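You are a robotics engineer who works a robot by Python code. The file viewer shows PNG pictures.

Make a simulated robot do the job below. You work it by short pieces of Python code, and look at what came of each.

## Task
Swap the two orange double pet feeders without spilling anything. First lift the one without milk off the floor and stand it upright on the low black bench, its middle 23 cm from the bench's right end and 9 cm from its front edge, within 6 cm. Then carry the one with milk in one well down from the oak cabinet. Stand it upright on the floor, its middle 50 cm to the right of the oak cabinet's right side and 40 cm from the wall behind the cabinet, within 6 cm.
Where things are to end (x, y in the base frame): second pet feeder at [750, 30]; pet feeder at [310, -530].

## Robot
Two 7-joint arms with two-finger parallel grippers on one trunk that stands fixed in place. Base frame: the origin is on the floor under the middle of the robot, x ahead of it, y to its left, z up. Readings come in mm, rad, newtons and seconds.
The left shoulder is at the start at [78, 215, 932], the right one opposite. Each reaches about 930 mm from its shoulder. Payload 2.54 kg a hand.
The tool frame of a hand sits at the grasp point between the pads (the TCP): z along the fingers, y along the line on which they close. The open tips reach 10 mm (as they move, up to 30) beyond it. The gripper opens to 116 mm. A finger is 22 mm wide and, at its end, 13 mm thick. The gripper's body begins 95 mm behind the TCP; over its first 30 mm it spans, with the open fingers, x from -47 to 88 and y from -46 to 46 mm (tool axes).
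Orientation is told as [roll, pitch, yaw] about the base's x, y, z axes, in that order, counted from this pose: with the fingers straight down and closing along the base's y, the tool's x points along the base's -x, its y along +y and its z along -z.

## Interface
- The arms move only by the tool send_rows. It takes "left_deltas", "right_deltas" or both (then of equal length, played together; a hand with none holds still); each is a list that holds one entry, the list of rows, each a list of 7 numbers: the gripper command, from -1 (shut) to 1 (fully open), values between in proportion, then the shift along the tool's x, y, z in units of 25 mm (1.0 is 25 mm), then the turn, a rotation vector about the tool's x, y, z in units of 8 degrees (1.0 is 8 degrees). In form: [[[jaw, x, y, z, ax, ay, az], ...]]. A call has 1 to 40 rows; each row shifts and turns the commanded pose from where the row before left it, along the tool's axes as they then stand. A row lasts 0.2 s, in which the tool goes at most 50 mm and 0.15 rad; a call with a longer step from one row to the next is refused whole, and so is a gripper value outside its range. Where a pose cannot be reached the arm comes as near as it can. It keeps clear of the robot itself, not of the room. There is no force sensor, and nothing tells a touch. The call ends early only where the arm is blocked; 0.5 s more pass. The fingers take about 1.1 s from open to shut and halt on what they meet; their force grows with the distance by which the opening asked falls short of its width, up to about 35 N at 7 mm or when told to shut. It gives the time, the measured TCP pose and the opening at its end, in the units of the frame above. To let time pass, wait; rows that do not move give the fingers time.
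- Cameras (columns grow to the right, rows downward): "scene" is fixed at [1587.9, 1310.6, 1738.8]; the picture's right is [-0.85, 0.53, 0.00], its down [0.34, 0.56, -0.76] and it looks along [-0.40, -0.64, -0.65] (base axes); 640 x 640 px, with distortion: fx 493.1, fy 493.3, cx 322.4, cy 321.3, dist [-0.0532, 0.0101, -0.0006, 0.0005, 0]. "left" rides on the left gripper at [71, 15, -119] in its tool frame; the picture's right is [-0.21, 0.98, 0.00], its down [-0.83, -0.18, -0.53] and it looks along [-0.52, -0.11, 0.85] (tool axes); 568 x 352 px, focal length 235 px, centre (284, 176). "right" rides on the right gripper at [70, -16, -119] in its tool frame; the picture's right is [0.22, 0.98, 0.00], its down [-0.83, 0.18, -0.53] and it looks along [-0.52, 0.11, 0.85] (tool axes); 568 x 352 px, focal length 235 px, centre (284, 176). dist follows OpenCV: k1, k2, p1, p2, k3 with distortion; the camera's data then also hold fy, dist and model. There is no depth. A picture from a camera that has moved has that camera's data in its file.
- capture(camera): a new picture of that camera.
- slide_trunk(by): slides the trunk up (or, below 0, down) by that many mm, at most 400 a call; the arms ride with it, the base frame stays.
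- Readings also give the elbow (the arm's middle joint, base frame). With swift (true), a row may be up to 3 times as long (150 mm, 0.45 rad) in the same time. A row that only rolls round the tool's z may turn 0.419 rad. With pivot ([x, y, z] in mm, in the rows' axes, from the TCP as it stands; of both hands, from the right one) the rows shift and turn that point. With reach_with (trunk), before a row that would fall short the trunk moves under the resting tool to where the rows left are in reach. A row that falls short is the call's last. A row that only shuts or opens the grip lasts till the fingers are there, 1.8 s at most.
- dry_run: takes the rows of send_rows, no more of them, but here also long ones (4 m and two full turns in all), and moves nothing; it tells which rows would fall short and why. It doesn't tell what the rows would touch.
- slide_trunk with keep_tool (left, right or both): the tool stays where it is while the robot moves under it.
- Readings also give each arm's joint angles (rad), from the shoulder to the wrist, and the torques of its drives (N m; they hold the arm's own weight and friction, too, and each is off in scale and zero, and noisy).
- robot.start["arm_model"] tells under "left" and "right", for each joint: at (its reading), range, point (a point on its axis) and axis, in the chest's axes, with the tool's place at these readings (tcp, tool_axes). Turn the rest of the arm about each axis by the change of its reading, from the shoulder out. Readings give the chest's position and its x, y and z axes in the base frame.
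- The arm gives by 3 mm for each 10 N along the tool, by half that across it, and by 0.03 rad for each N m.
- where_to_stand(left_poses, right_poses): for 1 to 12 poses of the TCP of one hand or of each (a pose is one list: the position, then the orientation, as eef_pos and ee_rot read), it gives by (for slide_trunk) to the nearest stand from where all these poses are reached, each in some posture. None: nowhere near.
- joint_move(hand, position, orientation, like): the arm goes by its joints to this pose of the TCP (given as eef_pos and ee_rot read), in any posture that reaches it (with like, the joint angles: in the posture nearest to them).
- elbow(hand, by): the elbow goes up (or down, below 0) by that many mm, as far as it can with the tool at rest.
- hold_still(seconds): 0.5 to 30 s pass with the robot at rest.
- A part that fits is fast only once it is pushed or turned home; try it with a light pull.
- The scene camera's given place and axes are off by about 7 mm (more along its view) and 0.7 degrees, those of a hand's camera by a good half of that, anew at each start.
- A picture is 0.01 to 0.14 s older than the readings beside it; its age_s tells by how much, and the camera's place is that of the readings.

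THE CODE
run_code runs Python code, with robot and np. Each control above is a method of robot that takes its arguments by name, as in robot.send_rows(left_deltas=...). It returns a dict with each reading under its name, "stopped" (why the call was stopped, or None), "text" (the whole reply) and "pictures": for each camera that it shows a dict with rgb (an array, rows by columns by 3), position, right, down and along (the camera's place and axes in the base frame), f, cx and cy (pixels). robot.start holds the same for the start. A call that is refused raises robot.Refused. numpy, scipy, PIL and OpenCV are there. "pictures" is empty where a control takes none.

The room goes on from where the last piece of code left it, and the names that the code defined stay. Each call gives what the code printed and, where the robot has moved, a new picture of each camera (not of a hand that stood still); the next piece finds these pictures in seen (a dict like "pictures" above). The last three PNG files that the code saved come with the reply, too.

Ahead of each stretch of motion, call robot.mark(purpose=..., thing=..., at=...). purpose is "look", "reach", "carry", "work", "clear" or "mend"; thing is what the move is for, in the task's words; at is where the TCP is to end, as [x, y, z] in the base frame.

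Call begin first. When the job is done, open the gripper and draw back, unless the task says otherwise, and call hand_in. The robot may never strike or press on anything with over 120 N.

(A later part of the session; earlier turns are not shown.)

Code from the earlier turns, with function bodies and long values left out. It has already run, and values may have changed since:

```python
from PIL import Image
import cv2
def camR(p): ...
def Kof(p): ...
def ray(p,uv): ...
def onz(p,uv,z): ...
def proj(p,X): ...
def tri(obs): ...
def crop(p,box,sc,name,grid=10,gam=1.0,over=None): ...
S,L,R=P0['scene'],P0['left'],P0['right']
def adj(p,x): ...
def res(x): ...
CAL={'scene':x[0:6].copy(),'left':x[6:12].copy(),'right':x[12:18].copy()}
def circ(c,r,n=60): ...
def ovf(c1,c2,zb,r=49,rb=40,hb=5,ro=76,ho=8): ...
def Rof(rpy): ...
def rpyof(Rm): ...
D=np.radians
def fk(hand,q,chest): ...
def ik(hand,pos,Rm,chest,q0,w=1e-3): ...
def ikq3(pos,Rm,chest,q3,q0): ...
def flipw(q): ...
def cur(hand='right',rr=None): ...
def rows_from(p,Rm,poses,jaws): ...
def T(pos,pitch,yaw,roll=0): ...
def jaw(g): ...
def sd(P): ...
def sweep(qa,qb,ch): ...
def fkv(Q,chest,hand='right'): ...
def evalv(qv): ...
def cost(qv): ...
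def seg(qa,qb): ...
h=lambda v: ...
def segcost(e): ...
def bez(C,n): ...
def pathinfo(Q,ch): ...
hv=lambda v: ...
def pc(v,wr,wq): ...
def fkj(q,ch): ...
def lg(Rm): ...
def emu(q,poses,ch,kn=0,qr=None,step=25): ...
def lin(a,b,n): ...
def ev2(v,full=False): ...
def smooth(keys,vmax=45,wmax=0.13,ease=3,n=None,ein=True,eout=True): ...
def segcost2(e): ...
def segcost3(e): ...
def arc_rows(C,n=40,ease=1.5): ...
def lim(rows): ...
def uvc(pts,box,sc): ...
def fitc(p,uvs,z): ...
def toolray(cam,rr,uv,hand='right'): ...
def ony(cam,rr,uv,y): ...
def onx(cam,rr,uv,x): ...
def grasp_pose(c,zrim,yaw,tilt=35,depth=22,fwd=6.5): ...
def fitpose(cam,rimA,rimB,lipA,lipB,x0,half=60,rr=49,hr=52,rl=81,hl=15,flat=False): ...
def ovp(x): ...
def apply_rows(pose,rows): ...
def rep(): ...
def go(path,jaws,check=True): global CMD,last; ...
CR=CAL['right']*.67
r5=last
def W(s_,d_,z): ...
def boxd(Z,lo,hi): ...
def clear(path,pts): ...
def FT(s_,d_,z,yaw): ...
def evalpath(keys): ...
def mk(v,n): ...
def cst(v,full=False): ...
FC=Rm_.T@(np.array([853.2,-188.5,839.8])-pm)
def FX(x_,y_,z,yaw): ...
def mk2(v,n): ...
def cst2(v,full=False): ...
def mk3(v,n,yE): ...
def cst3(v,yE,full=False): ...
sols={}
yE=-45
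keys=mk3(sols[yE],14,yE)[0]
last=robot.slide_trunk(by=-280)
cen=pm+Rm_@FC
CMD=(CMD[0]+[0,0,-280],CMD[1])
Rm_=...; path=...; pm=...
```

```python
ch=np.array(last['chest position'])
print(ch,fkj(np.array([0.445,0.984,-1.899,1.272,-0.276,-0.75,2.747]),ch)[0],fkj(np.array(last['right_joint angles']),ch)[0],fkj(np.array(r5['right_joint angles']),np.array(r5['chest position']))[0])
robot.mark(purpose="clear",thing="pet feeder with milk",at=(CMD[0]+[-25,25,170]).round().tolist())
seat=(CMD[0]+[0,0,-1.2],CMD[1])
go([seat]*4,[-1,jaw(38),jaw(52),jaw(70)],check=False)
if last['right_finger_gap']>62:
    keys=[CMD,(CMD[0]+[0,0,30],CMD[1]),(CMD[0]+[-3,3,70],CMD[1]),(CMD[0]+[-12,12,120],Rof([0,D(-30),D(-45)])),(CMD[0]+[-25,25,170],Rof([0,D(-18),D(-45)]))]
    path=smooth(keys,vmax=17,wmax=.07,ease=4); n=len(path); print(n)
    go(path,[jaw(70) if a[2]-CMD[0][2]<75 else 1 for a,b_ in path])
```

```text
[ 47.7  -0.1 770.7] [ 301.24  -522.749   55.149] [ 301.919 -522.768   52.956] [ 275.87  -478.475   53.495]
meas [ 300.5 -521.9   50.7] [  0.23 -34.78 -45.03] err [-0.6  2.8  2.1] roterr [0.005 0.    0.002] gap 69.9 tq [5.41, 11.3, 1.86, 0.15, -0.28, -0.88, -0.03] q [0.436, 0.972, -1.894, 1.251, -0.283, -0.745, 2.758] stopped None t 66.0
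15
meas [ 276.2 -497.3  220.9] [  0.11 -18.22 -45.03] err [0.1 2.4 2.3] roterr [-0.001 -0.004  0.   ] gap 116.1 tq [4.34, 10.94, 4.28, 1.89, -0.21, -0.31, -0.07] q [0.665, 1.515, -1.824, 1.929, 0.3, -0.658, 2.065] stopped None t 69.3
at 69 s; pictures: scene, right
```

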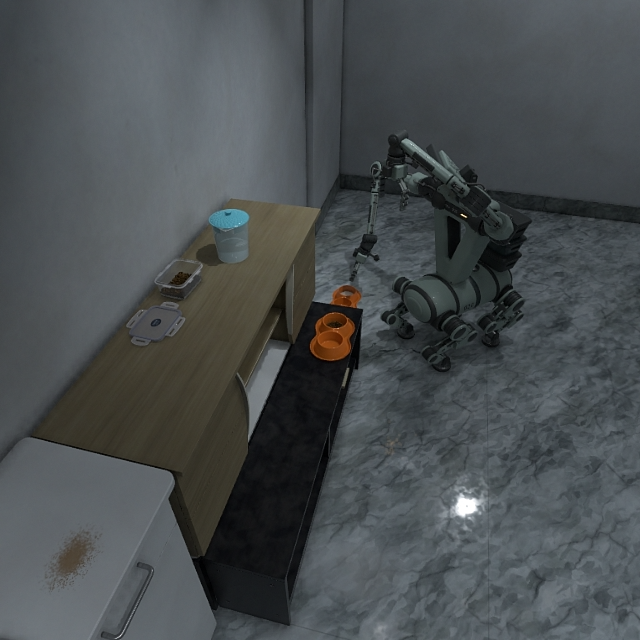

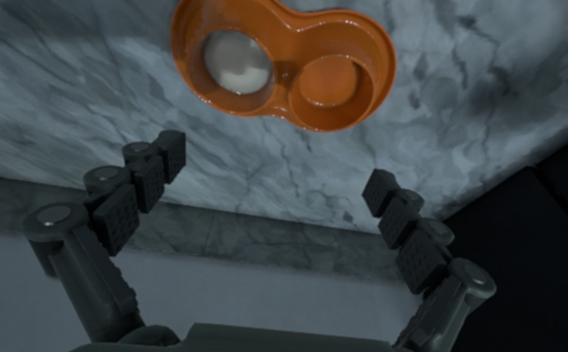

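```python
RF=adj(seen['right'],CR); SF=adj(seen['scene'],CAL['scene']); LF=adj(robot.capture(camera='left')['pictures']['left'],CAL['left'])
xa=np.array([310,-530,0,0,0,D(45)]); xb=np.array([748,23,361,0,0,D(49.8)])
mcx=xa[:2]-60*np.array([.707,.707])
crop(RF,(140,0,430,160),4,'a.png',gam=.6,grid=20,over=ovp(xa)+[(circ([*mcx,17],43),'blue')])
crop(LF,(70,0,380,200),4,'b.png',gam=.6,grid=20,over=ovp(xa)+ovp(xb)+[([[750,30,413]],'red')])
df=np.abs(cv2.GaussianBlur(SF['rgb'],(3,3),0).astype(int)-cv2.GaussianBlur(S['rgb'],(3,3),0).astype(int)).max(2)
Image.fromarray(np.clip(df*4,0,255).astype(np.uint8)).resize((960,960)).save('c.png')
print(sd(xa[:3]),sd(xb[:3]))
```

```text
[-473.779  168.875    0.   ] [227.203  90.543 361.   ]
at 69 s; pictures: a.png, b.png, c.png
```

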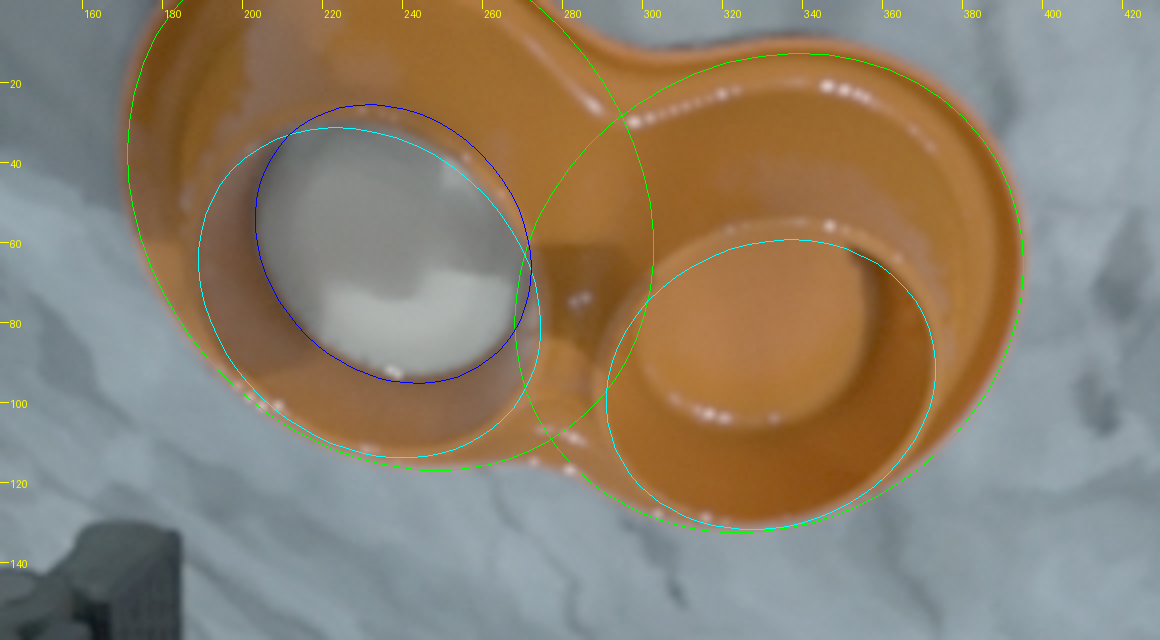

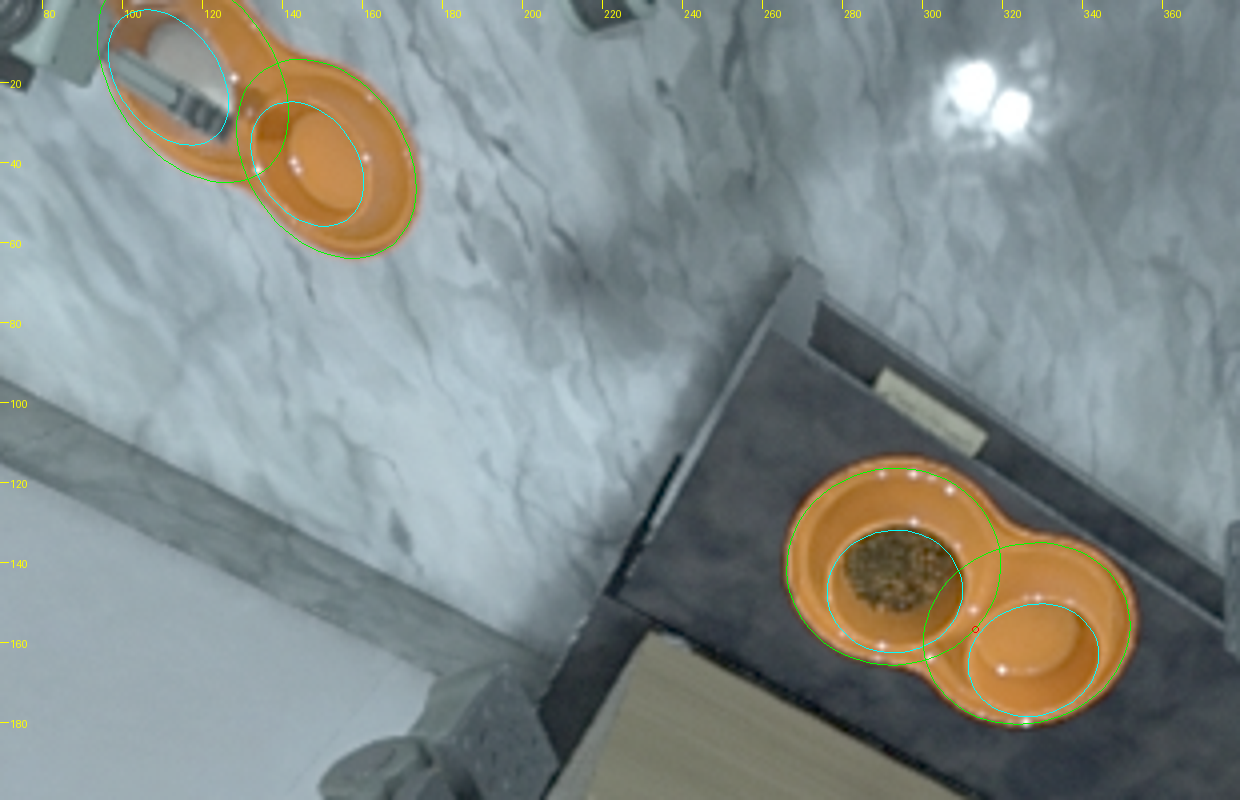

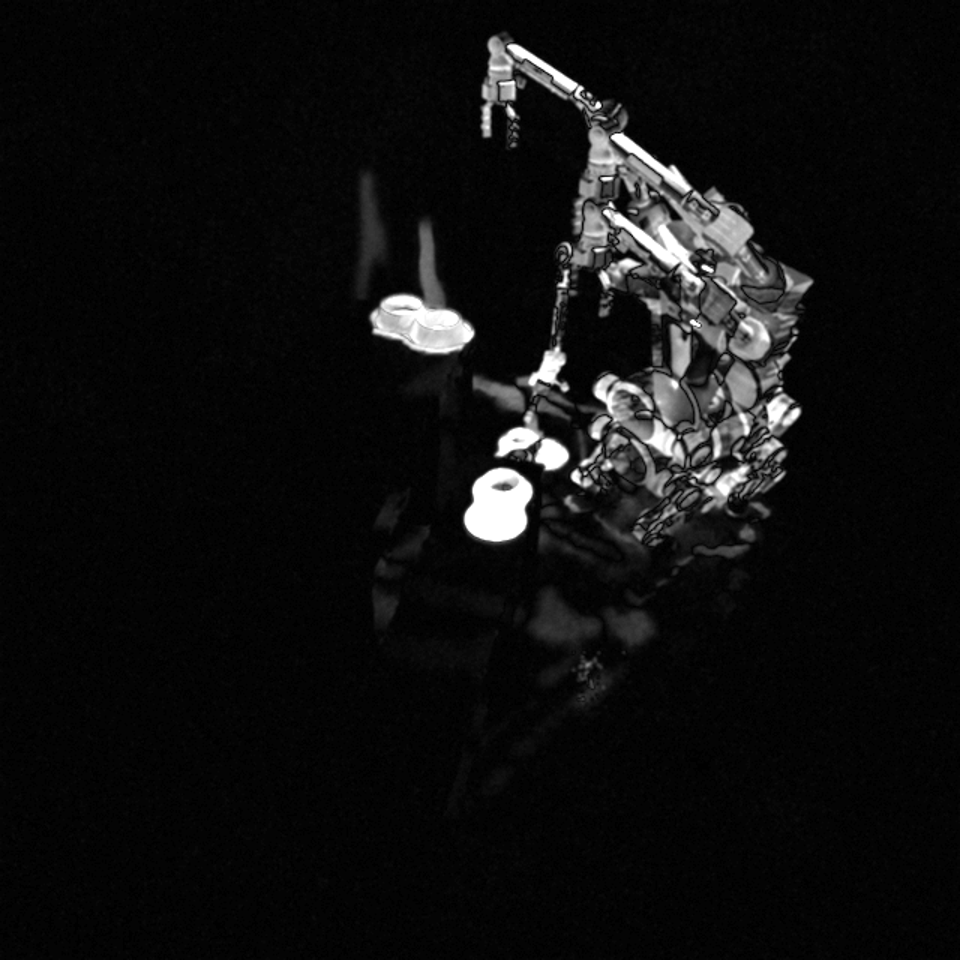

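Request:
hand_in()

```text
Handed in.
```

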